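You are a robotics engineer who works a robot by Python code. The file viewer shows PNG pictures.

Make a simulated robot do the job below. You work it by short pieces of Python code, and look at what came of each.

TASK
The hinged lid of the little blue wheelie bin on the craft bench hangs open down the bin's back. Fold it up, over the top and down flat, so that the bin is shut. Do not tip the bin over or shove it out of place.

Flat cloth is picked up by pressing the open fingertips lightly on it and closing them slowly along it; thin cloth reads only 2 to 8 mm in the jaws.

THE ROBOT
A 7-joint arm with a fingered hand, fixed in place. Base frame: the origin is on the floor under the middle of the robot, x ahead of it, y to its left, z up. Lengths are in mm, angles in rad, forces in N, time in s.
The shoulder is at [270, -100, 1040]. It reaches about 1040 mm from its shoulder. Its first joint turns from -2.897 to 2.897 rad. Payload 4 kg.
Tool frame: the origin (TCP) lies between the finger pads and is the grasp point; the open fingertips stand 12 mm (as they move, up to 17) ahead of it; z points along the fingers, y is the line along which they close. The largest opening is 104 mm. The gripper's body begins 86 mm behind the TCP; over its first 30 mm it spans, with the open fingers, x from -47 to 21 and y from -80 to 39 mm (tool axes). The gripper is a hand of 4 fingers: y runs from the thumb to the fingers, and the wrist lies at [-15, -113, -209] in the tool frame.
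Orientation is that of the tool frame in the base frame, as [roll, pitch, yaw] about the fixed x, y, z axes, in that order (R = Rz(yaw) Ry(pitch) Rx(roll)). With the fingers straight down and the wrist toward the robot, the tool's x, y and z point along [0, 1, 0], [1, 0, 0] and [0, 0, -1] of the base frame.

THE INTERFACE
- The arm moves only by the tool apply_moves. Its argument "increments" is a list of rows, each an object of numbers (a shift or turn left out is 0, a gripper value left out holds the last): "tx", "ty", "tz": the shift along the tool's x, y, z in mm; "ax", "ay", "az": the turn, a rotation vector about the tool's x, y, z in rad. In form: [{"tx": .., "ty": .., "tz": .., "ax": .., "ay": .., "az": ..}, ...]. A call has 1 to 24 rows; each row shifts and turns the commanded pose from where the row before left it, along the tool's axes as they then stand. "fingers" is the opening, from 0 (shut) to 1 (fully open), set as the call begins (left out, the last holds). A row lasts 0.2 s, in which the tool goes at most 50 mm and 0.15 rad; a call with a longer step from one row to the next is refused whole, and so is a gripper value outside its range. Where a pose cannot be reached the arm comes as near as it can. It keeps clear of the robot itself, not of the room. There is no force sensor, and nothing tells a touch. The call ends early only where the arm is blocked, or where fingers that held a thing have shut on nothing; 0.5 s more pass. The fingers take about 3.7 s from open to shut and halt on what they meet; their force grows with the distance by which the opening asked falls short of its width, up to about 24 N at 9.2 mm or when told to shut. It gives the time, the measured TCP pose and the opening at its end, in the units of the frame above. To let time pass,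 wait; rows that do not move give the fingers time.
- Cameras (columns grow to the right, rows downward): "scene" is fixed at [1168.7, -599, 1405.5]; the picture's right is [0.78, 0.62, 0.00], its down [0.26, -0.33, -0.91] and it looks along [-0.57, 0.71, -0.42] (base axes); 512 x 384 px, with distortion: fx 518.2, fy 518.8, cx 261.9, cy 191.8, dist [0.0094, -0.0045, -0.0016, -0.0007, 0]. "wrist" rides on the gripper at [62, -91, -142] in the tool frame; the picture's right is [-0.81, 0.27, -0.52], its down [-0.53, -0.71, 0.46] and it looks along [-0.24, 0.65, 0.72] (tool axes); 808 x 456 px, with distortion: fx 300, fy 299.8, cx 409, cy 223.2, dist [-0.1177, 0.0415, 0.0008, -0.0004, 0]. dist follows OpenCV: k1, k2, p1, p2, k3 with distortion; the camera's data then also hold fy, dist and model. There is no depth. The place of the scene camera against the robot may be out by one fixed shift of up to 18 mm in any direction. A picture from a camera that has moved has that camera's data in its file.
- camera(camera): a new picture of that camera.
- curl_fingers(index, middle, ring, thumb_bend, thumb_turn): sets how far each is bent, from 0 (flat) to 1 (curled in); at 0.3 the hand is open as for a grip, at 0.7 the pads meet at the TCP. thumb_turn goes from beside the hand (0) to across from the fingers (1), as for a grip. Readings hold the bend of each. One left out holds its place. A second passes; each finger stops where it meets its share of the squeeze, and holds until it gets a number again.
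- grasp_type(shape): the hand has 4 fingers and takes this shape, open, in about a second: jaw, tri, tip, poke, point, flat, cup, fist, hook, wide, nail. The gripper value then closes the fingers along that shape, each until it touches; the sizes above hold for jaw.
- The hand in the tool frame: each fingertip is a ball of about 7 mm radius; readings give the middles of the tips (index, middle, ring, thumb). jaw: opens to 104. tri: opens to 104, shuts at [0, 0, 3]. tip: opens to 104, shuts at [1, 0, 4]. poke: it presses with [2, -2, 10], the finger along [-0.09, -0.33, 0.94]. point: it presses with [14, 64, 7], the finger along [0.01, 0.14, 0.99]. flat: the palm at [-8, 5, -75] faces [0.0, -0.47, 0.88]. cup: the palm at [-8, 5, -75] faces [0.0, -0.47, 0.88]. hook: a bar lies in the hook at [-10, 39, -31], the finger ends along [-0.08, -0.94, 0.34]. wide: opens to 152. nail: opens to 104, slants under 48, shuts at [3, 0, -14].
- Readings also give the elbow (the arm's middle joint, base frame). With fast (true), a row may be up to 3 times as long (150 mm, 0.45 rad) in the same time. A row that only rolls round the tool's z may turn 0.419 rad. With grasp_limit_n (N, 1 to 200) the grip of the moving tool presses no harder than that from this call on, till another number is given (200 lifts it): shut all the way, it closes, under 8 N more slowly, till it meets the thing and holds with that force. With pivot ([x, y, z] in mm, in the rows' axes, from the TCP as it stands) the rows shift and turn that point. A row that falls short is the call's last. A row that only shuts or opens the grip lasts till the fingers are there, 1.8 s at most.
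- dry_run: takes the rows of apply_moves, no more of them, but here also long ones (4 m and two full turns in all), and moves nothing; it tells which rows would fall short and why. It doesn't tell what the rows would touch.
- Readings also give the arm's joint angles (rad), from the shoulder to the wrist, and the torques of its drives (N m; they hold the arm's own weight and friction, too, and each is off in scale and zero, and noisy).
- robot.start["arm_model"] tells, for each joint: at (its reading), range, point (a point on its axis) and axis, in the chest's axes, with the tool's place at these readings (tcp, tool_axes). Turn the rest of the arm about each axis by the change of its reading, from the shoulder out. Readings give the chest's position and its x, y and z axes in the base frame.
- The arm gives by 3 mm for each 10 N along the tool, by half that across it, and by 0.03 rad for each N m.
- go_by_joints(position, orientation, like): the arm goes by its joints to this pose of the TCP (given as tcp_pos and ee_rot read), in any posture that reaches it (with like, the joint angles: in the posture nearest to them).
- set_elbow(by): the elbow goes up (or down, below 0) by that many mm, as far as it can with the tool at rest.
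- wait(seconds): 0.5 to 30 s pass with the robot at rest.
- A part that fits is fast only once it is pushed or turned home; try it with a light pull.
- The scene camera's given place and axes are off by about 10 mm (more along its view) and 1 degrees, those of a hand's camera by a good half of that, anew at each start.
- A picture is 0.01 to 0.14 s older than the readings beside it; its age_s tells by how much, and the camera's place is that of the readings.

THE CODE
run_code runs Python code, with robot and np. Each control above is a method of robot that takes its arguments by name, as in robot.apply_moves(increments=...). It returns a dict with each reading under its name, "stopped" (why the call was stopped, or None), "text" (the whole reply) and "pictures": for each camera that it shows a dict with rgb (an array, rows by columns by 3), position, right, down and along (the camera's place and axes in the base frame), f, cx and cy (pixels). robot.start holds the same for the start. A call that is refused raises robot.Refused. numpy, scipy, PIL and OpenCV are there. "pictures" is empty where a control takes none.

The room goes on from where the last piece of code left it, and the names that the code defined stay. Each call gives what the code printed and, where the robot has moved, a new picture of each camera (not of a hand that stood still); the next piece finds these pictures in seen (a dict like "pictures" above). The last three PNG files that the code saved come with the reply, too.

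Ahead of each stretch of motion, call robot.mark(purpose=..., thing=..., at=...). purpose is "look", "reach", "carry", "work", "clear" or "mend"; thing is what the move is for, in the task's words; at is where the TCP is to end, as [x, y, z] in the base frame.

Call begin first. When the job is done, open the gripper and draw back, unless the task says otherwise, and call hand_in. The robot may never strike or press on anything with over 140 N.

Request:
begin()

```text
The code runs in /workdir/runs/start0.
clock: 0.0
tcp_pos: [606.1, -104.6, 1191.7]
ee_rot: [-3.141, 0.0, 1.569]
opening: 103.6
shape: jaw
bend: [0.3, 0.3, 0.3, 0.3, 0.97]
fingertips: [[6.8, 57.2, 3.4], [-11.0, 58.9, 4.3], [-28.3, 58.6, -0.1], [-0.7, -58.6, 2.1]]
joint angles: [-0.021, -0.468, -0.068, 2.236, -0.002, 0.728, -0.049]
joint torques: [-0.3, 0.86, -0.34, -13.7, 0.23, -0.95, 0.17]
elbow: [113.1, -104.8, 1436.3]
chest position: [271.5, -1.2, 1039.5]
chest axes: [[1.0, 0.0, -0.0013], [0.0, 1.0, 0.0008], [0.0013, -0.0008, 1.0]]
at 0 s; pictures: scene, wrist
```

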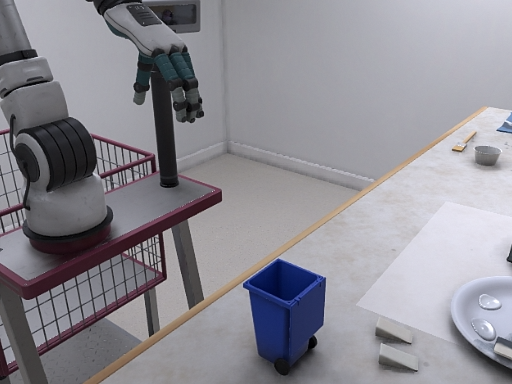

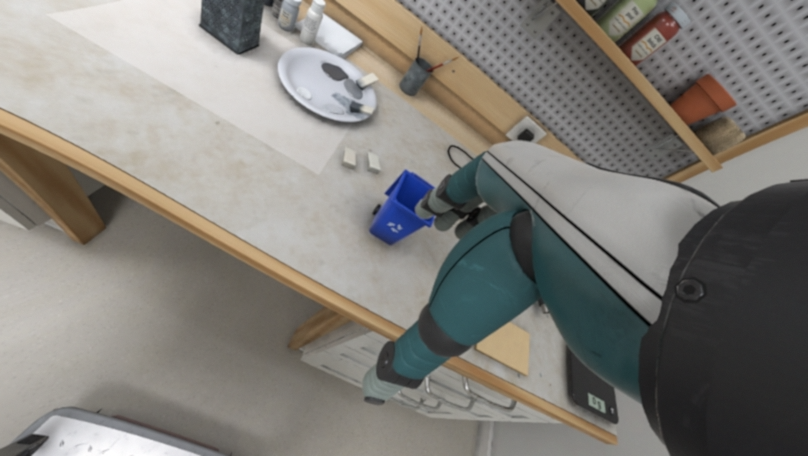

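```python
import cv2, json
from PIL import Image
st=robot.start
print(st.keys())
print(st['arm_model'])
for k,p in st['pictures'].items():
    print(k,{a:b for a,b in p.items() if a!='rgb'})
def crop(p,box,s,name):
    im=Image.fromarray(p['rgb']).crop(box)
    im=im.resize((im.width*s,im.height*s),Image.BICUBIC); im.save(name)
S0=st['pictures']['scene'];W0=st['pictures']['wrist']
crop(S0,(225,245,345,384),8,'s.png')
crop(W0,(355,155,465,255),9,'w.png')
```

```text
dict_keys(['stopped', 'text', 'clock', 'tcp_pos', 'ee_rot', 'opening', 'shape', 'bend', 'fingertips', 'joint angles', 'joint torques', 'elbow', 'chest position', 'chest axes', 'pictures', 'arm_model'])
{'at': [-0.02147, -0.4674, -0.06737, 2.23524, -0.00157, 0.72728, -0.048], 'range': [[-2.86234, 2.86234], [-1.46608, 2.05949], [-2.56563, 2.56563], [0.03491, 2.56563], [-2.86234, 2.86234], [-2.00713, 2.00713], [-3.00197, 3.00197]], 'point': [[-1.1, -99.3, -142.9], [-1.3, -99.1, 1.1], [-58.7, -100.3, 114.6], [-157.1, -104.9, 397.4], [-31.4, -110.2, 413.2], [219.3, -118.4, 363.2], [261.5, -118.4, 307.4]], 'axis': [[0.0013, -0.0008, -1.0], [-0.0215, 0.9998, -0.0008], [-0.4516, -0.0089, 0.8922], [0.0386, 0.9988, 0.0295], [0.9802, -0.0321, -0.1954], [0.0383, 0.9989, 0.0281], [0.603, -0.0007, -0.7977]], 'slides': [False, False, False, False, False, False, False], 'tcp': [333.0, -103.6, 154.2], 'tool_axes': [[0.0, 1.0, -0.0009], [1.0, 0.0, 0.0015], [0.0015, -0.0009, -1.0]]}
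scene {'position': array([1168.7, -599. , 1405.5]), 'right': array([0.7808, 0.6247, 0.    ]), 'down': array([ 0.264 , -0.33  , -0.9063]), 'along': array([-0.5662,  0.7077, -0.4226]), 'f': 518.2, 'cx': 261.9, 'cy': 191.8, 'fy': 518.8, 'dist': array([ 0.0094, -0.0045, -0.0016, -0.0007,  0.    ]), 'model': 'radial', 'age_s': 0.034}
wrist {'position': array([ 515.8,  -43.2, 1332.6]), 'right': array([ 0.2748, -0.8109,  0.5167]), 'down': array([-0.714 , -0.5321, -0.4551]), 'along': array([ 0.6439, -0.2439, -0.7251]), 'f': 300.0, 'cx': 409.0, 'cy': 223.2, 'fy': 299.8, 'dist': array([-0.1177,  0.0415,  0.0008, -0.0004,  0.    ]), 'model': 'radial', 'age_s': 0.036}
at 0 s; pictures: s.png, w.png
```

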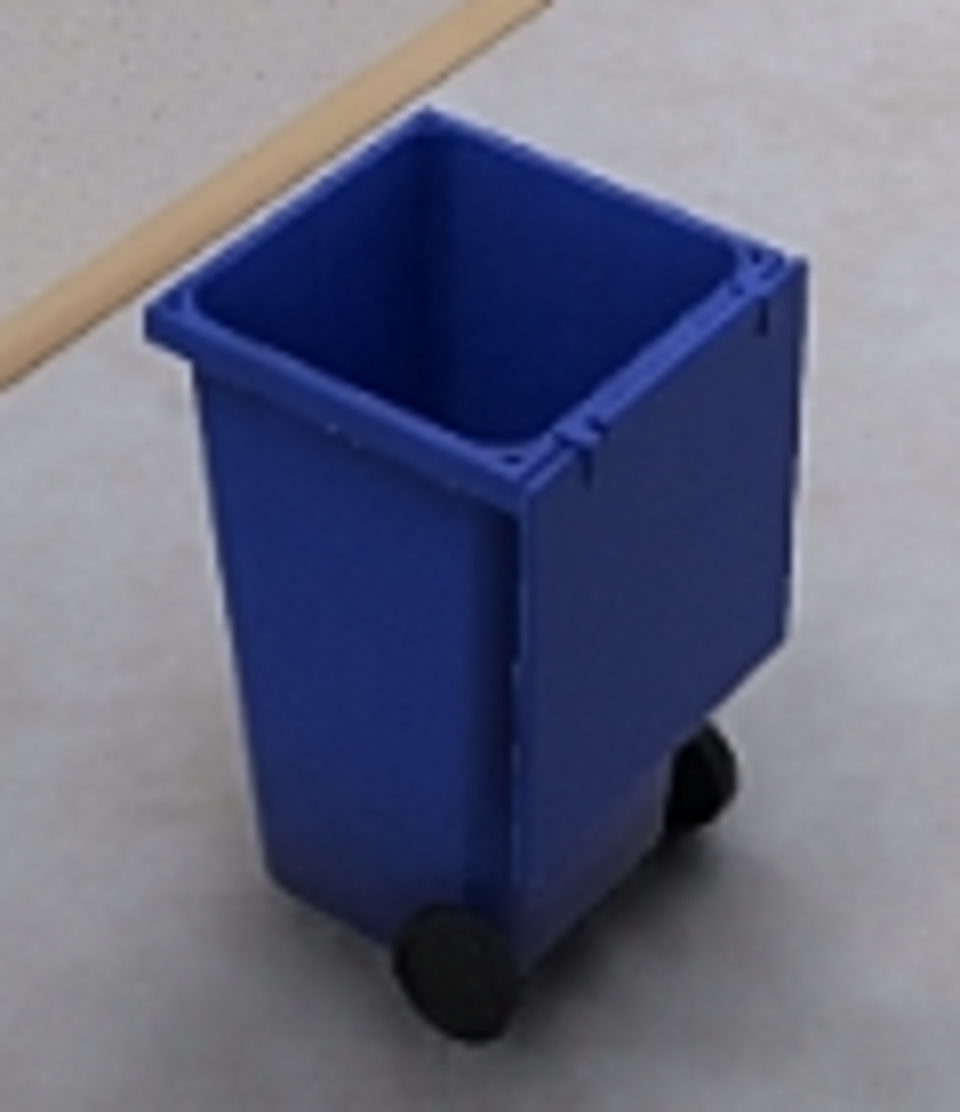

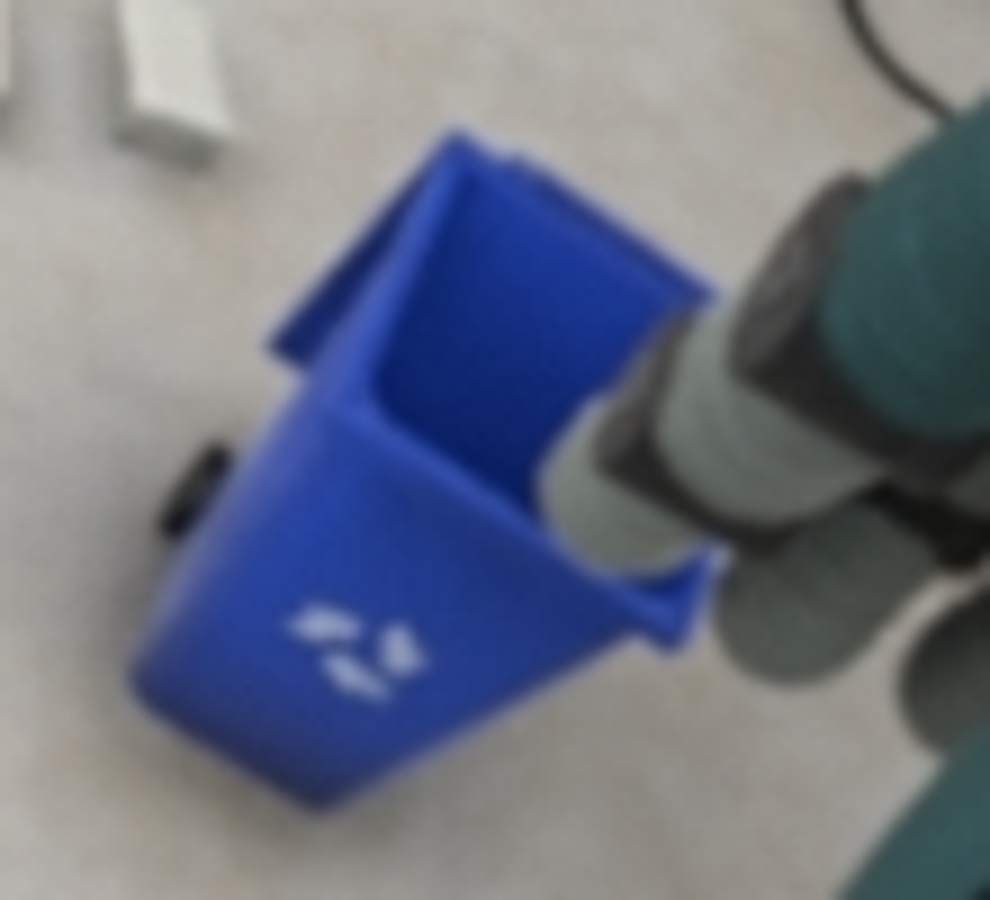

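```python
from scipy.spatial.transform import Rotation as Rot
from scipy.optimize import least_squares
np.set_printoptions(precision=3,suppress=True,linewidth=150)
def KD(p): return np.array([[p['f'],0,p['cx']],[0,p['fy'],p['cy']],[0,0,1.]]),np.array(p['dist'],float)
def RC(p): return np.array([p['right'],p['down'],p['along']],float)
def ray(p,uv):
    K,D=KD(p); n=cv2.undistortPoints(np.array([[uv]],float),K,D)[0,0]
    d=RC(p).T@np.array([n[0],n[1],1]); return np.array(p['position'],float),d/np.linalg.norm(d)
def proj(p,X):
    K,D=KD(p); X=np.atleast_2d(X).astype(float); c=(X-p['position'])@RC(p).T
    return cv2.projectPoints(c,np.zeros(3),np.zeros(3),K,D)[0][:,0]
def tri(obs):
    A=np.zeros((3,3));b=np.zeros(3);rs=[ray(p,uv) for p,uv in obs]
    for o,d in rs:
        M=np.eye(3)-np.outer(d,d);A+=M;b+=M@o
    X=np.linalg.solve(A,b);return X,[np.linalg.norm(np.cross(X-o,d)) for o,d in rs]
def onz(p,uv,z):
    o,d=ray(p,uv);return o+d*(z-o[2])/d[2]
s=lambda u,v:(225+u/8-.5,245+v/8-.5)
w=lambda u,v:(355+u/9-.5,155+v/9-.5)
for n,a,b in [('FL',s(428,106),w(345,400)),('BL',s(790,252),w(455,130)),('FR',s(144,308),w(722,555)),('lidBL',s(785,640),w(270,348)),('wheelL',s(700,775),w(197,492))]:
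    print(n,tri([(S0,a),(W0,b)]))
for z in (980,1000,1020):
    print(z,[onz(S0,s(*q),z) for q in [(428,106),(785,250),(520,480),(144,308),(806,260),(527,490)]])
crop(S0,(0,0,512,384),3,'s.png');crop(W0,(0,0,808,456),2,'w.png')
```

```text
FL (array([ 809.299, -111.868, 1024.835]), [np.float64(1.8302562682082875), np.float64(1.8302562682081966)])
BL (array([ 880.332, -109.088, 1023.768]), [np.float64(1.6149240393570075), np.float64(1.6149240393570197)])
FR (array([ 817.333, -185.121, 1029.689]), [np.float64(9.072623239494364), np.float64(9.072623239494545)])
lidBL (array([ 884.331, -110.26 ,  947.571]), [np.float64(1.2982190816714567), np.float64(1.2982190816713983)])
wheelL (array([ 871.444, -115.442,  914.55 ]), [np.float64(0.5597831875689457), np.float64(0.5597831875688609)])
980 [array([766.552, -56.986, 980.   ]), array([845.925, -55.309, 980.   ]), array([ 847.874, -139.399,  980.   ]), array([ 767.335, -141.125,  980.   ]), array([850.58 , -55.624, 980.   ]), array([ 850.341, -140.837,  980.   ])]
1000 [array([ 785.455,  -82.462, 1000.   ]), array([ 861.097,  -80.864, 1000.   ]), array([ 862.954, -161.002, 1000.   ]), array([ 786.201, -162.647, 1000.   ]), array([ 865.533,  -81.165, 1000.   ]), array([ 865.305, -162.372, 1000.   ])]
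1020 [array([ 804.357, -107.939, 1020.   ]), array([ 876.268, -106.419, 1020.   ]), array([ 878.034, -182.605, 1020.   ]), array([ 805.066, -184.168, 1020.   ]), array([ 880.486, -106.706, 1020.   ]), array([ 880.269, -183.907, 1020.   ])]
at 0 s; pictures: s.png, w.png
```

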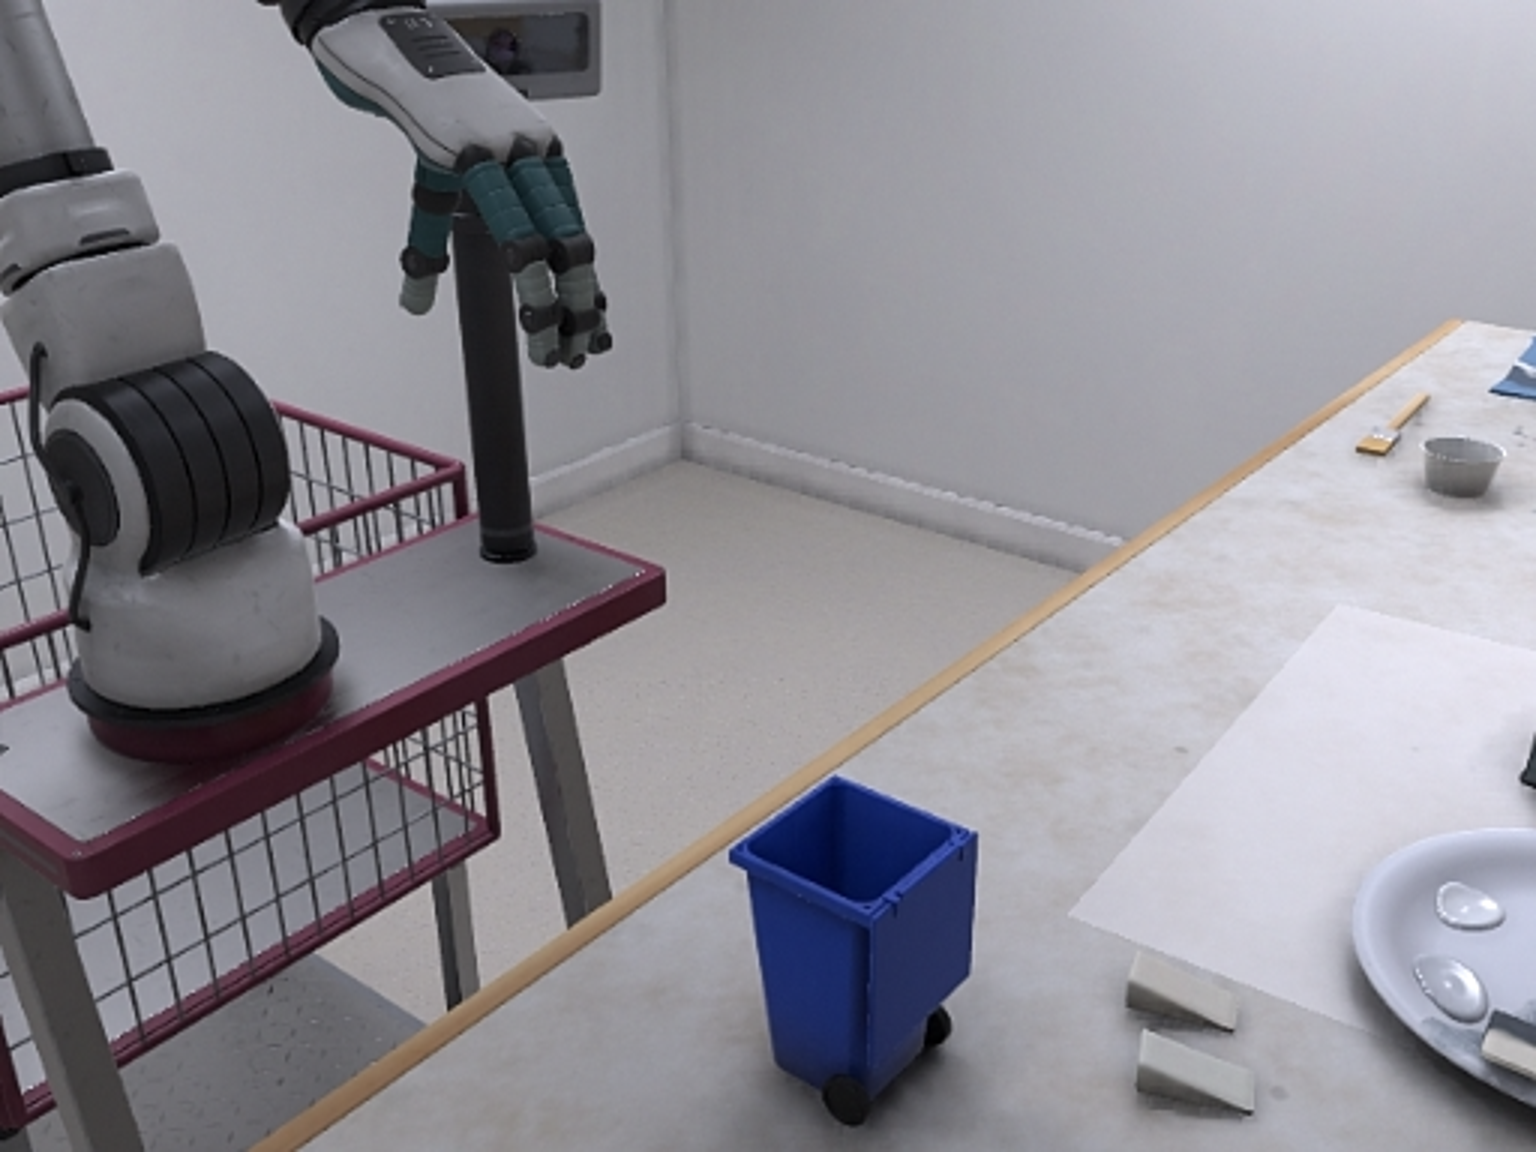

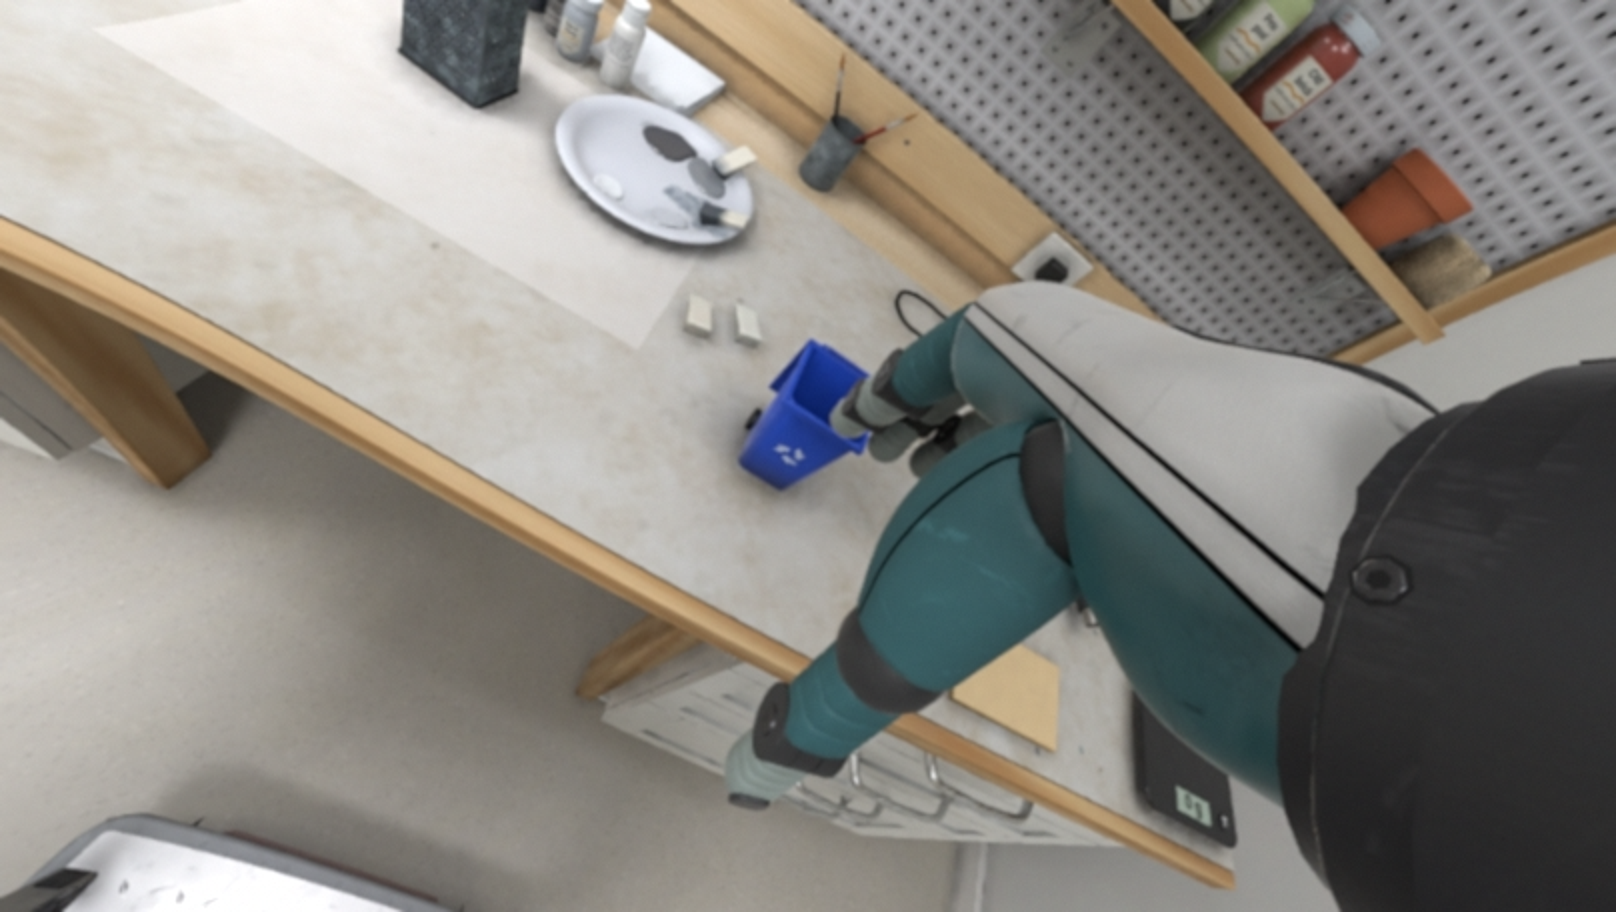

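```python
s3=lambda u,v:(u/3-.5,v/3-.5); w2=lambda u,v:(u/2-.5,v/2-.5)
for n,a,b in [('paper1',s3(1068,915),w2(638,349)),('paper2',s3(1337,604),w2(95,27)),('spot',s3(1181,749),w2(435,245)),('blob',s3(1470,905),w2(608,187))]:
    print(n,tri([(S0,a),(W0,b)]))
def pose(r): return np.array(r['tcp_pos'],float),Rot.from_euler('xyz',r['ee_rot']).as_matrix()
P0,R0=pose(st)
tips=np.array(st['fingertips'])@R0.T+P0
print('tips scene',(proj(S0,tips)+.5)*3,'wrist',(proj(W0,tips)+.5)*2)
def ony(p,uv,y):
    o,d=ray(p,uv);return o+d*(y-o[1])/d[1]
for q in [(524,146),(572,248),(580,318),(573,352)]:
    print(R0.T@(ony(S0,s3(*q),P0[1]-11)-P0))
# top views
xs=np.arange(1400,550,-1.);ys=np.arange(300,-900,-1.)
G=np.array([[x,y,902] for x in xs for y in ys])
def top(p,name):
    uv=proj(p,G).reshape(len(xs),len(ys),2).astype(np.float32)
    im=cv2.remap(np.ascontiguousarray(p['rgb']),uv[...,0],uv[...,1],cv2.INTER_CUBIC)
    for x in range(600,1400,100): cv2.line(im,(0,1400-x),(1200,1400-x),(255,0,0),1);cv2.putText(im,str(x),(0,1400-x),0,.5,(255,0,0))
    for y in range(-800,300,100): cv2.line(im,(300-y,0),(300-y,850),(255,0,0),1);cv2.putText(im,str(y),(300-y,845),0,.5,(255,0,0))
    Image.fromarray(im).save(name)
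top(W0,'t1.png');top(S0,'t2.png');crop(S0,(90,0,220,135),8,'s.png')
```

```text
paper1 (array([872.933,   4.986, 906.74 ]), [np.float64(0.9338337384884189), np.float64(0.9338337384884564)])
paper2 (array([847.847, 436.54 , 912.345]), [np.float64(0.9584953076297315), np.float64(0.9584953076299119)])
spot (array([847.051, 186.925, 909.55 ]), [np.float64(0.4415612685219328), np.float64(0.4415612685222108)])
blob (array([1033.281,  131.896,  911.311]), [np.float64(2.190449673395565), np.float64(2.1904496733957957)])
tips scene [[613.906 360.124]
 [589.493 371.595]
 [561.171 371.128]
 [440.209 318.393]] wrist [[848.043 417.782]
 [886.67  442.388]
 [930.29  462.627]
 [756.746 762.324]]
[-10.955  25.03  -93.647]
[-10.906  52.047 -51.912]
[-10.902  54.581 -20.235]
[-10.913  48.599  -3.07 ]
at 0 s; pictures: t1.png, t2.png, s.png
```

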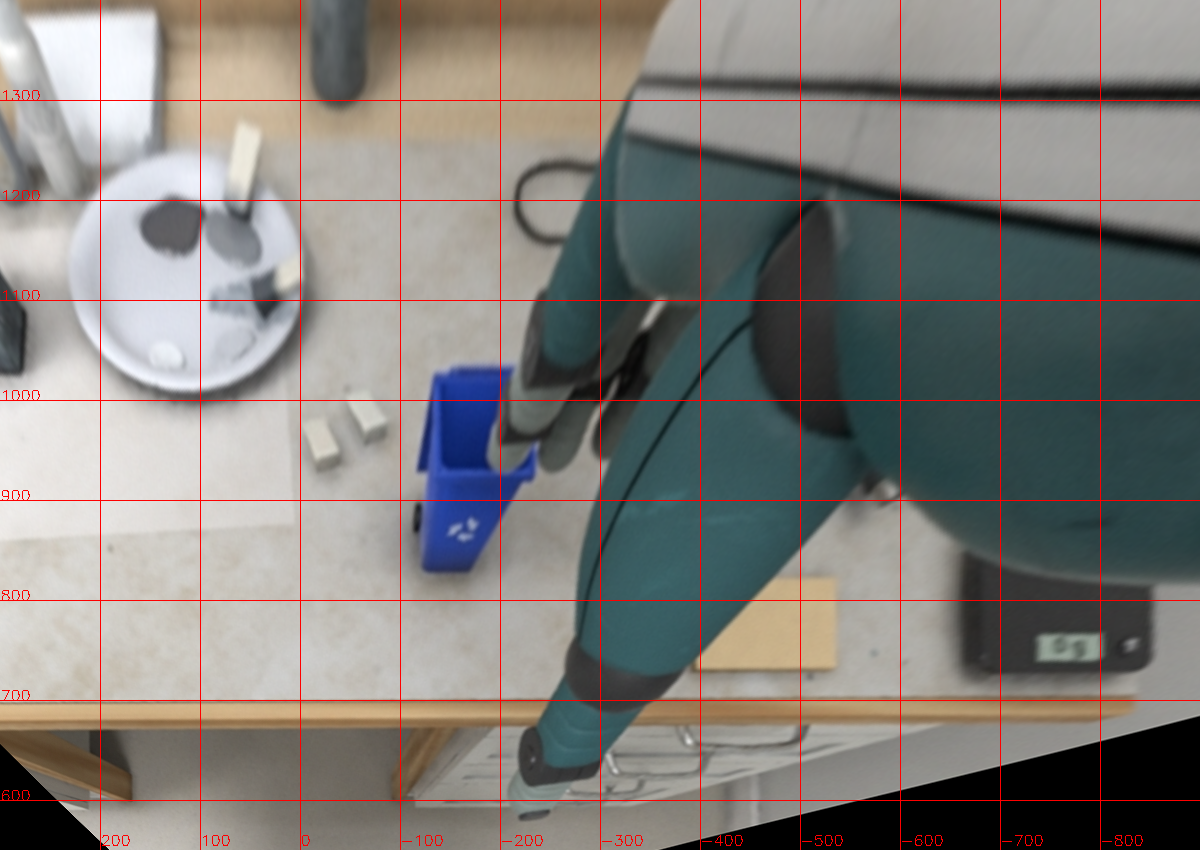

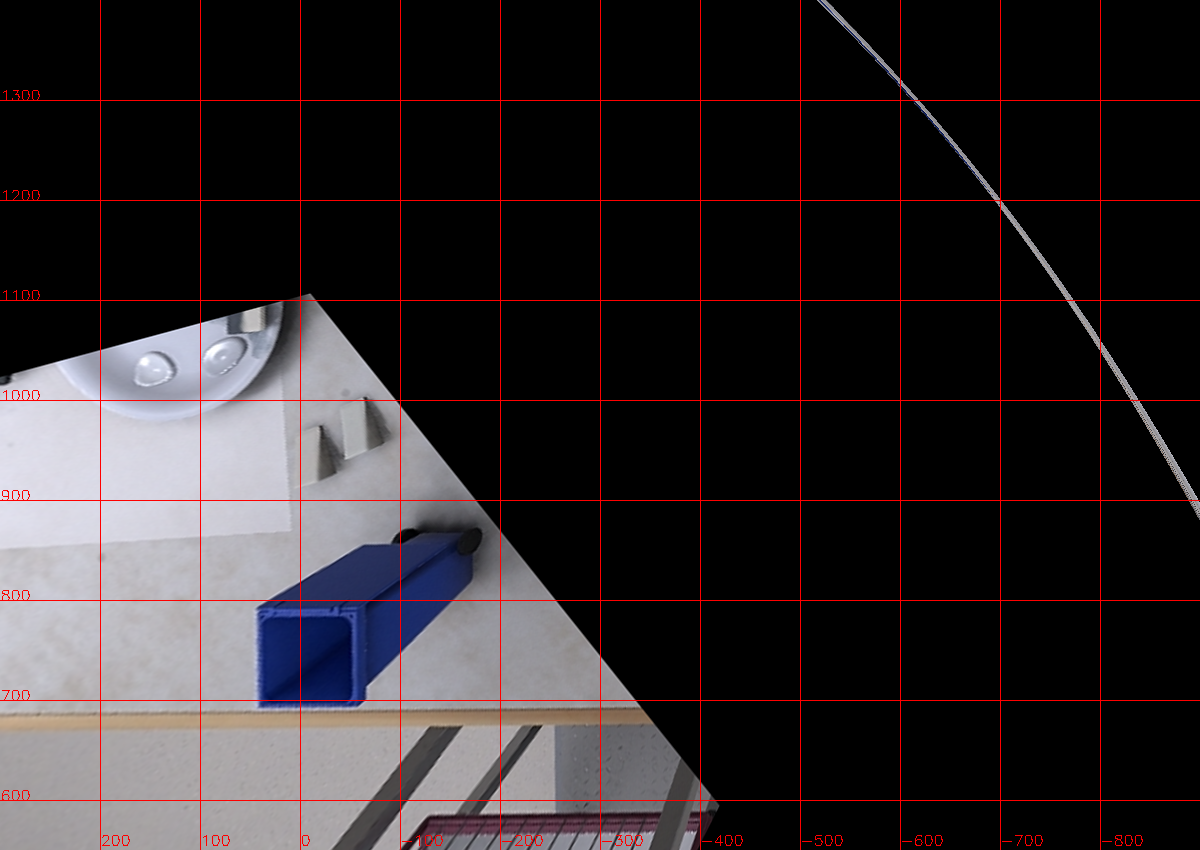

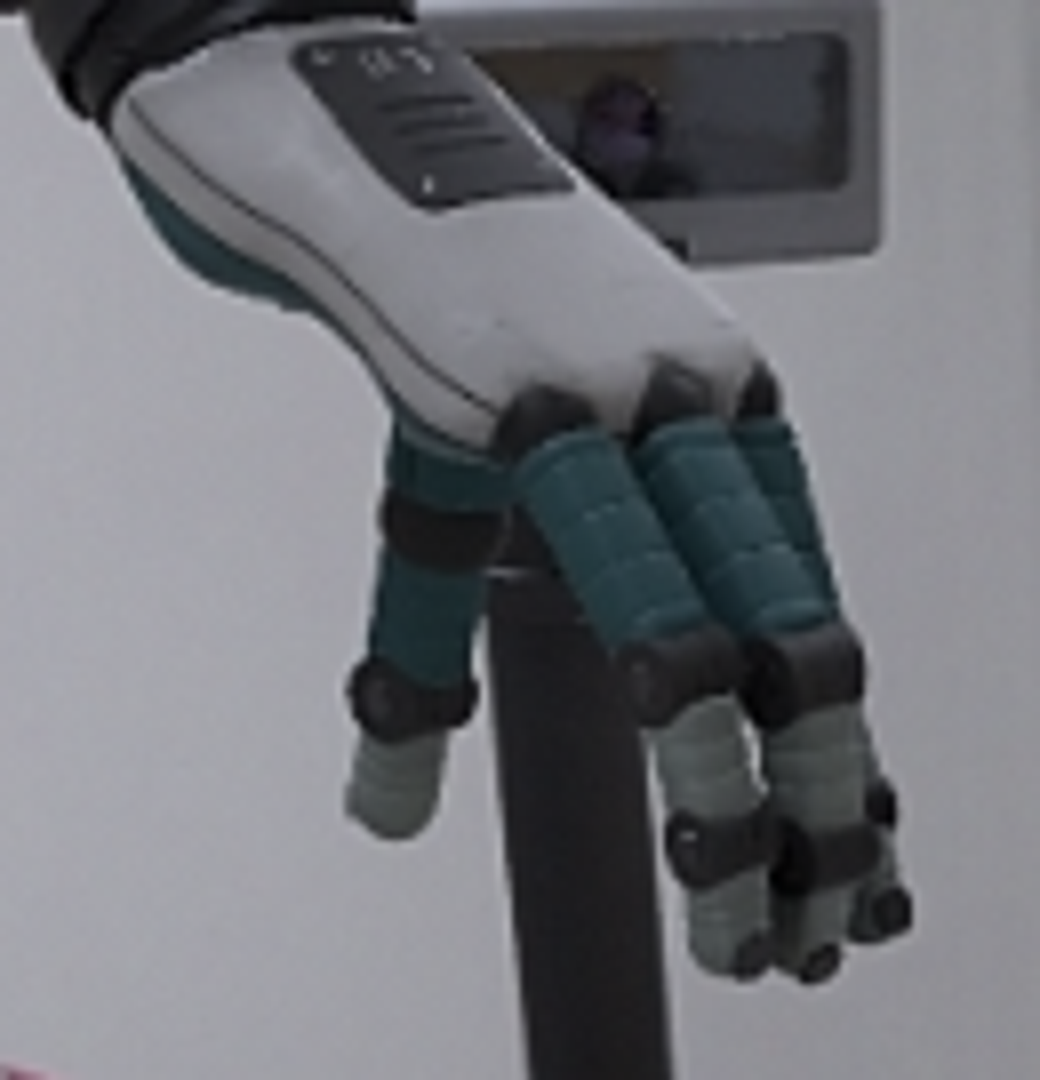

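```python
AM=st['arm_model'];CP=np.array(st['chest position']);CA=np.array(st['chest axes']).T
def fk(q):
    T=np.eye(4);pts=[]
    for i in range(7):
        a=np.array(AM['axis'][i]);p=np.array(AM['point'][i]);pts.append(T[:3,:3]@p+T[:3,3])
        R=Rot.from_rotvec(a/np.linalg.norm(a)*(q[i]-AM['at'][i])).as_matrix();M=np.eye(4);M[:3,:3]=R;M[:3,3]=p-R@p;T=T@M
    return CA@(T[:3,:3]@np.array(AM['tcp'])+T[:3,3])+CP, CA@T[:3,:3]@np.array(AM['tool_axes']).T, np.array(pts)@CA.T+CP
def ik(P,R,q0):
    q0=np.array(q0,float);rg=np.array(AM['range'])
    def f(q):
        p,r,_=fk(q);return np.r_[p-P,300*Rot.from_matrix(R.T@r).as_rotvec(),3*(q-q0)]
    o=least_squares(f,np.clip(q0,rg[:,0]+1e-3,rg[:,1]-1e-3),bounds=(rg[:,0],rg[:,1]));return o.x,np.linalg.norm(o.fun[:6])
def rows_from(P,R,poses):
    out=[]
    for p,r in poses:
        t=R.T@(p-P);a=Rot.from_matrix(R.T@r).as_rotvec()
        out.append(dict(zip(['tx','ty','tz','ax','ay','az'],map(float,np.r_[t,a]))));P,R=p,r
    return out
def orient(fd_tool,yaw,slant,roll=0):
    # finger along +y, turned by yaw toward +x, slanted down; thumb side up, roll>0 turns the palm down
    yaw,slant,roll=np.radians([yaw,slant,roll])
    d=np.array([np.sin(yaw)*np.cos(slant),np.cos(yaw)*np.cos(slant),-np.sin(slant)])
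    u=np.array([0,0,1.]);u=u-d*(u@d);u/=np.linalg.norm(u);u=Rot.from_rotvec(-d*roll).apply(u)
    f=np.array(fd_tool,float);f/=np.linalg.norm(f);x=np.array([1.,0,0]);x=x-f*(x@f);x/=np.linalg.norm(x)
    return np.c_[d,u,np.cross(d,u)]@np.c_[f,x,np.cross(f,x)].T
def slerp(Ra,Rb,t): return Ra@Rot.from_rotvec(Rot.from_matrix(Ra.T@Rb).as_rotvec()*t).as_matrix()
TIP=np.array([14,104,-20.]);FD=[0,.77,.64]
for yaw,sl,ro in [(20,20,0),(25,22,20),(25,20,45),(25,20,80)]:
    R=orient(FD,yaw,sl,ro);print('---',yaw,sl,ro,'turn',np.linalg.norm(Rot.from_matrix(R0.T@R).as_rotvec()))
    q=st['joint angles'];P=np.array([874,-184,956])-R@TIP
    for t in np.linspace(.1,1,10): q,e=ik(P0+(P-P0)*t,slerp(R0,R,t),q)
    print(q,e,'elbow',fk(q)[2][3],'wrist',fk(q)[2][5],'cam',P+R@[62,-91,-142],'thumb',P+R@[0,-60,2],'ring',P+R@[-47,10,-40],P+R@[-35,-20,-45])
R=orient(FD,25,22,20)
ps=[(np.array(t)-R@TIP,R) for t in [(840,-260,1000),(874,-184,956),(945,-175,1015),(890,-175,1085),(830,-175,1040)]]
print(robot.dry_run(increments=rows_from(P0,R0,ps))['text'])
```

```text
--- 20 20 0 turn 1.3757238827212621
[ 0.348  0.895 -0.377  1.577  1.161  1.799 -0.984] 0.011882424784553864 elbow [ 597.997 -234.982 1276.732] wrist [ 784.102 -449.912 1027.33 ] cam [ 777.392 -359.312 1079.067] thumb [ 721.941 -245.811  981.171] ring [ 797.514 -263.437  927.776] [ 776.069 -277.532  948.036]
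--- 25 22 20 turn 1.144820934084414
[ 0.3    0.859 -0.438  1.636  1.194  1.683 -1.303] 0.011722260705523525 elbow [ 594.545 -218.599 1289.897] wrist [ 771.636 -441.321 1040.769] cam [ 749.025 -344.633 1073.437] thumb [ 722.068 -250.443  947.173] ring [ 810.005 -271.204  920.545] [ 783.891 -283.406  935.979]
--- 25 20 45 turn 1.0320879473625364
[ 0.264  0.891 -0.498  1.602  1.246  1.654 -1.729] 0.01267453552765252 elbow [ 604.889 -210.77  1279.605] wrist [ 779.973 -444.844 1039.634] cam [ 734.718 -350.81  1045.376] thumb [ 746.572 -276.991  904.127] ring [ 839.854 -284.492  914.86 ] [ 811.567 -299.425  921.631]
--- 25 20 80 turn 1.1073258375966566
[-1.922 -1.136 -2.06   1.587  0.076  0.9   -1.519] 0.016341902736006816 elbow [ 438.186 -456.822 1202.084] wrist [ 786.608 -441.44  1055.816] cam [ 732.601 -362.715 1013.272] thumb [ 805.151 -314.247  879.375] ring [ 879.729 -295.491  933.773] [ 854.293 -315.776  930.528]
every row is in reach
fingertips at the last pose, as now bent (base frame): [[780.0, -182.0, 1027.0], [783.0, -189.0, 1011.0], [787.0, -200.0, 999.0], [678.0, -241.0, 1032.0]]
at 0 s; pictures: scene, wrist
```

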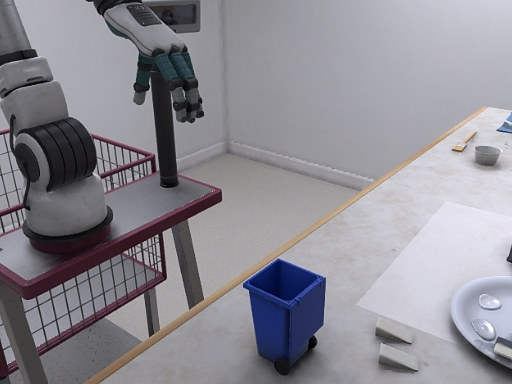

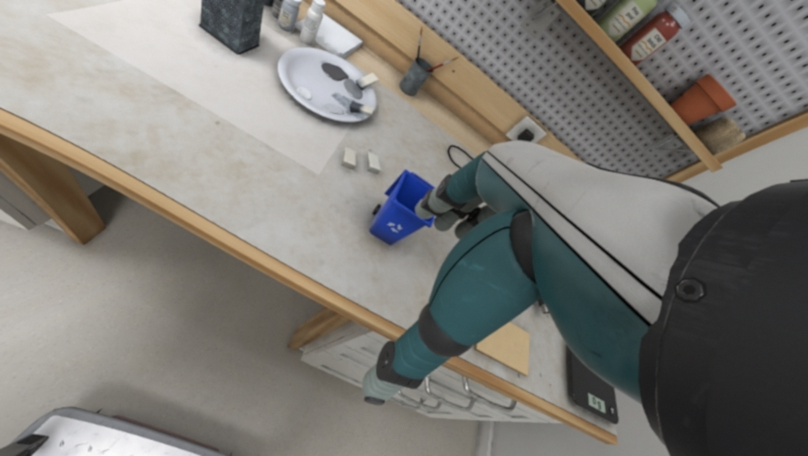

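```python
Rg=orient(FD,20,25,0)
robot.mark(purpose="reach",thing="hinged lid of the blue wheelie bin",at=[float(v) for v in np.array([874,-184,956])-Rg@TIP])
r=robot.curl_fingers(index=0,middle=0.95,ring=0.95)
print(r['text'])
S1=robot.camera(camera='scene')['pictures']['scene'];W1=robot.camera(camera='wrist')['pictures']['wrist'];r1=r
crop(S1,(100,0,250,135),7,'s.png');crop(W1,(0,0,808,456),2,'w.png')
P,R=pose(r);tips=np.array(r['fingertips'])@R.T+P
print((proj(S1,tips)+.5-[100,0])*7,(proj(W1,tips)+.5)*2)
```

```text
clock: 2.0
tcp_pos: [605.0, -104.3, 1192.3]
ee_rot: [-3.141, -0.002, 1.569]
opening: 123.8
shape: fingers
bend: [0.14, 0.84, 0.82, 0.3, 0.97]
fingertips: [[9.8, 79.3, -9.1], [-9.8, -13.9, -23.7], [-24.2, -16.8, -23.8], [0.0, -60.0, 1.8]]
joint angles: [-0.021, -0.469, -0.065, 2.234, -0.002, 0.731, -0.045]
joint torques: [-0.3, 1.04, -0.54, -13.87, 0.25, -0.91, 0.16]
elbow: [116.8, -107.8, 1435.6]
chest position: [271.5, -1.2, 1039.5]
chest axes: [[1.0, 0.0, -0.0013], [0.0, 1.0, 0.0008], [0.0013, -0.0008, 1.0]]
[[817.192 792.124]
 [419.523 663.368]
 [355.942 674.595]
 [322.867 735.944]] [[875.641 359.934]
 [890.165 596.826]
 [930.873 631.801]
 [753.175 771.368]]
at 2 s; pictures: scene, wrist, s.png, w.png
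```

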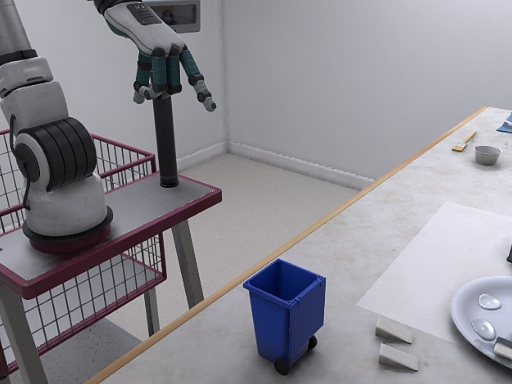

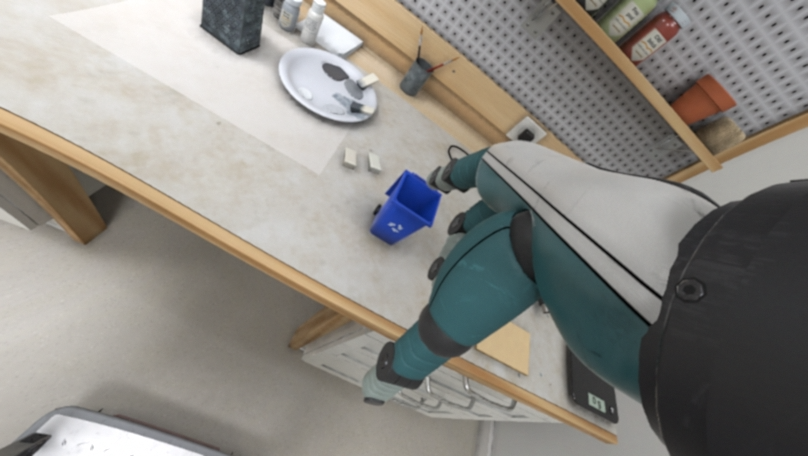

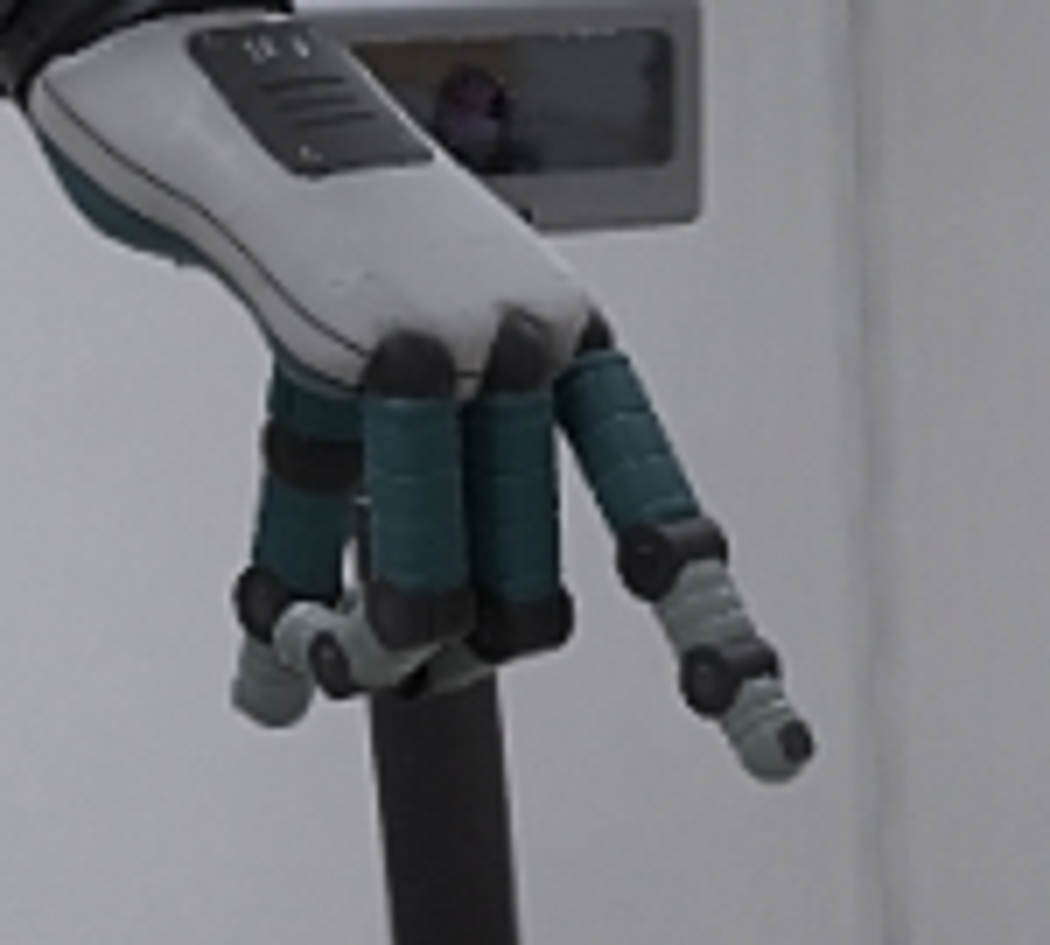

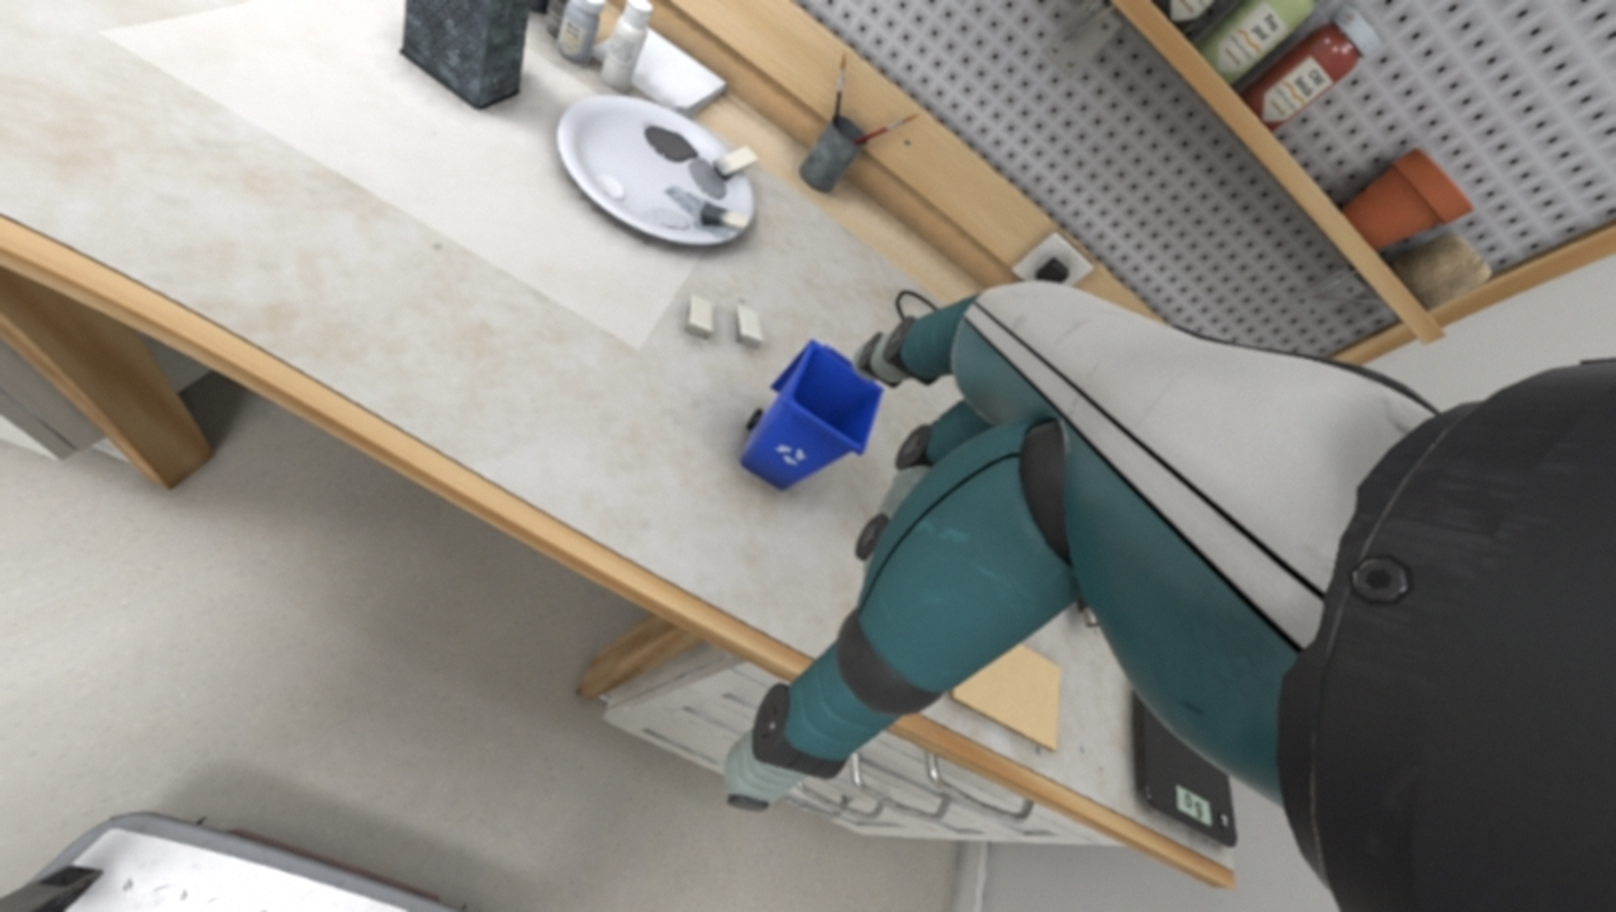

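```python
c=robot.camera(camera='scene');print(c['text'],c.keys())
P,R=pose(r1)
s7=lambda u,v:np.array((100+u/7-.5,v/7-.5))
off=proj(S1,P+R@np.array(r1['fingertips'][0]))[0]-s7(777,748);print(off)
for n,q,x in [('iMCP',(575,340),12),('iPIP',(672,553),11),('iDIP',(728,675),10),('itip',(777,748),10),('mPIP',(520,620),-11),('rMCP',(410,375),-35),('rPIP',(420,610),-30),('rDIP',(350,660),-27)]:
    print(n,R.T@(ony(S1,s7(*q)+off,P[1]+x)-P))
```

```text
taken dict_keys(['stopped', 'text', 'taken', 'pictures'])
[5.742 6.303]
iMCP [ 12.211  26.252 -81.641]
iPIP [ 11.179  51.362 -43.343]
iDIP [ 10.162  66.344 -21.504]
itip [10.16  78.978 -8.963]
mPIP [-10.884  30.088 -30.899]
rMCP [-34.78   30.931 -82.377]
rPIP [-29.889  22.558 -35.476]
rDIP [-26.965  -3.462 -20.512]
at 2 s; pictures: none, as the robot has not moved
```

```python
TIP=np.array(r1['fingertips'][0]);FD=[0,.57,.82]
for yaw,sl,ro in [(10,22,0),(12,25,0),(15,25,0),(15,25,10)]:
    R=orient(FD,yaw,sl,ro)
    q=st['joint angles'];P=np.array([874,-184,956])-R@TIP
    for t in np.linspace(.1,1,10): q,e=ik(P0+(P-P0)*t,slerp(R0,R,t),q)
    print(yaw,sl,ro,q,'wrist',fk(q)[2][5],'tcp',P,'thumb',P+R@[0,-60,2],'ring',P+R@[-30,22,-35],'mDIP',P+R@[-11,0,-15])
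Rg=orient(FD,13,23,0)
Pc,Rc=pose(r1)
def ease(n):
    t=np.arange(1,n+1)/n;return t*t*(3-2*t)
Pa=np.array([690,-275,1150.]);Ra=slerp(Rc,Rg,.15)
ps=[(Pc+(Pa-Pc)*t,slerp(Rc,Ra,t)) for t in ease(8)]
rows=rows_from(Pc,Rc,ps);d=robot.dry_run(increments=rows);print(d['text'])
if 'every row is in reach' in d['text']:
    robot.mark(purpose="reach",thing="hinged lid of the blue wheelie bin",at=[float(v) for v in np.array([874,-184,956])-Rg@TIP])
    r2=robot.apply_moves(increments=rows);print(r2['text']);Pc,Rc=ps[-1]
    S2=robot.camera(camera='scene')['pictures']['scene'];W2=robot.camera(camera='wrist')['pictures']['wrist']
    crop(W2,(0,0,808,456),2,'w.png')
```

```text
10 22 0 [ 0.324  0.869 -0.38   1.606  1.24   1.696 -1.023] wrist [ 784.83  -435.888 1035.789] tcp [ 798.038 -209.913  961.07 ] thumb [ 743.147 -230.93   973.284] ring [ 830.945 -242.361  939.316] mDIP [ 803.771 -226.704  955.485]
12 25 0 [ 0.307  0.83  -0.391  1.646  1.236  1.635 -1.011] wrist [ 777.037 -428.186 1049.472] tcp [ 797.246 -206.934  963.089] thumb [ 741.796 -225.357  976.868] ring [ 828.771 -241.59   942.738] mDIP [ 802.334 -224.18   958.325]
15 25 0 [ 0.297  0.809 -0.402  1.697  1.273  1.604 -1.016] wrist [ 764.391 -422.777 1049.472] tcp [ 796.151 -202.886  963.089] thumb [ 739.813 -218.382  976.868] ring [ 825.819 -239.144  942.738] mDIP [ 800.329 -220.374  958.325]
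15 25 10 [ 0.289  0.834 -0.422  1.676  1.289  1.625 -1.194] wrist [ 768.391 -427.028 1042.886] tcp [ 797.508 -208.526  952.159] thumb [ 740.952 -227.793  958.005] ring [ 832.422 -243.1    938.208] mDIP [ 803.586 -225.8    948.894]
every row is in reach
fingertips at the last pose, as now bent (base frame): [[769.0, -264.0, 1156.0], [679.0, -290.0, 1173.0], [676.0, -303.0, 1170.0], [630.0, -277.0, 1152.0]]
clock: 4.2
tcp_pos: [690.0, -276.0, 1151.2]
ee_rot: [-3.083, -0.176, 1.588]
opening: 143.1
shape: fingers
bend: [0.0, 0.95, 0.95, 0.3, 0.97]
fingertips: [[11.5, 94.8, -23.7], [-8.2, -11.7, -49.6], [-24.2, -13.4, -54.0], [0.0, -60.0, 1.8]]
joint angles: [-0.213, -0.042, -0.812, 1.979, 0.576, 0.86, -0.878]
joint torques: [0.17, -4.14, -0.61, -13.16, 0.81, -0.2, 0.14]
elbow: [287.1, -127.7, 1464.6]
joints allow a turn about the tool's z of: [3.142, -2.094]
chest position: [271.7, -1.5, 1039.4]
chest axes: [[1.0, 0.0, -0.0015], [0.0, 1.0, 0.0012], [0.0015, -0.0012, 1.0]]
at 4 s; pictures: scene, wrist, w.png
```

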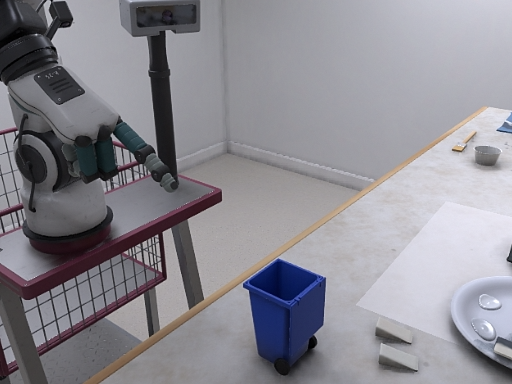

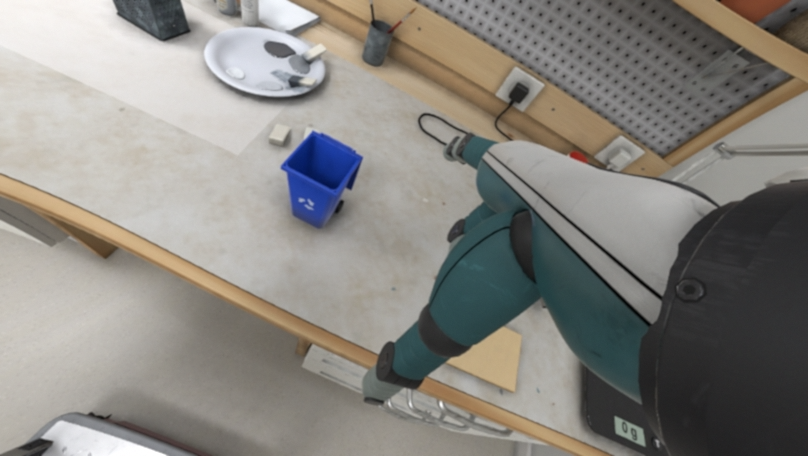

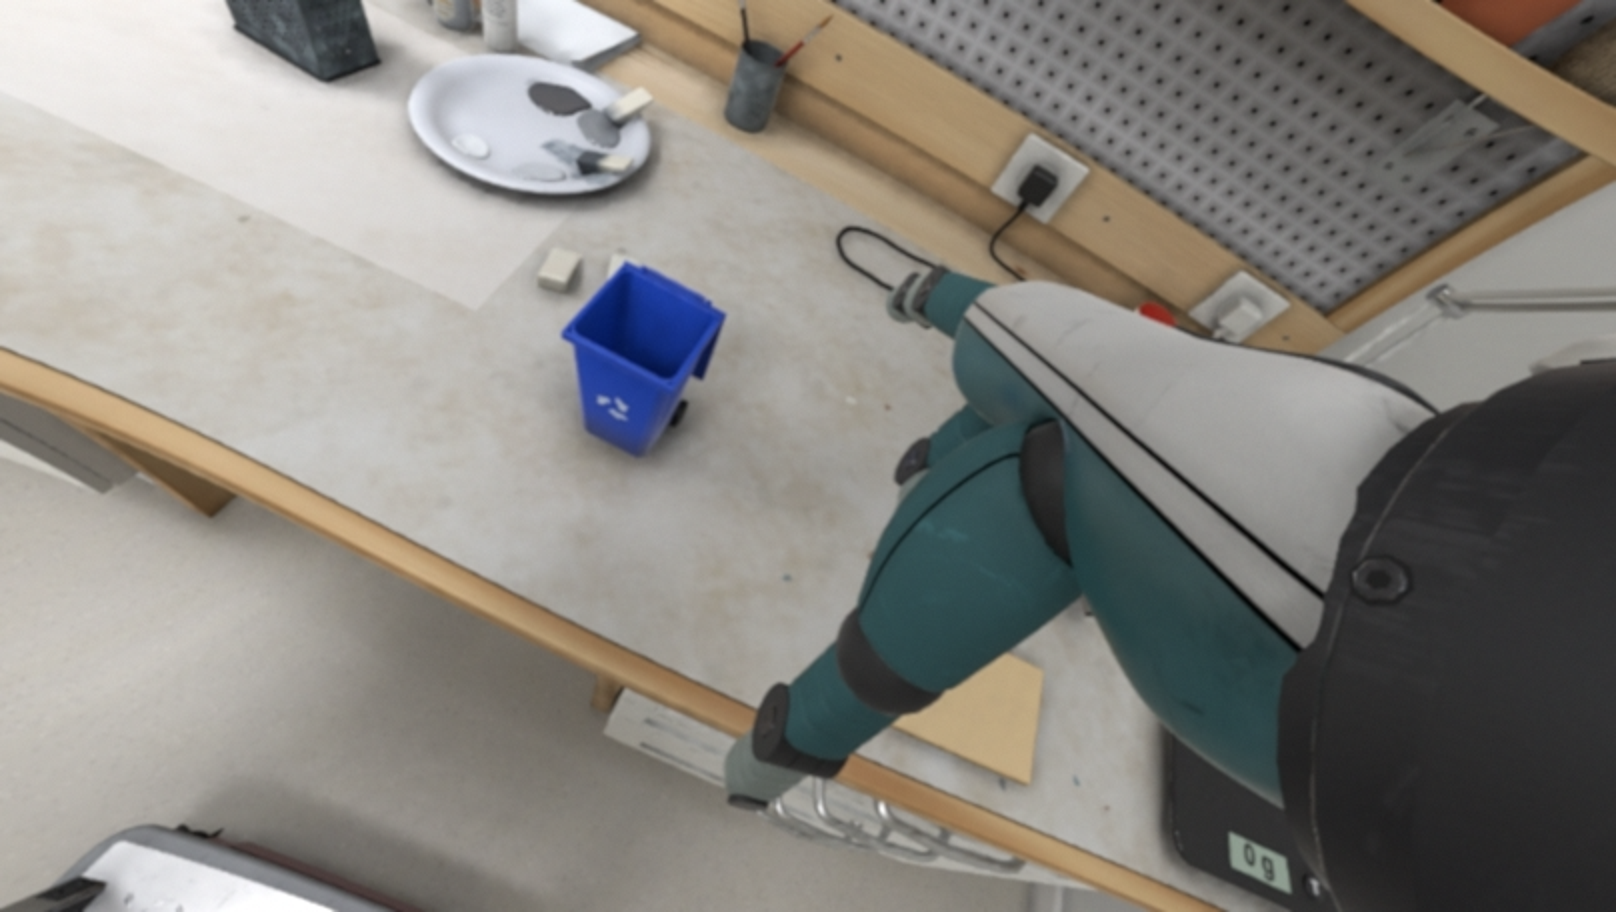

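```python
TIP=np.array(r2['fingertips'][0]);FD=[0,.76,.65]
top(W2,'t1.png')
crop(W2,(272,122,372,232),10,'w.png');crop(W1,(360,162,450,252),11,'w1.png')
```

```text
at 4 s; pictures: t1.png, w.png, w1.png
```

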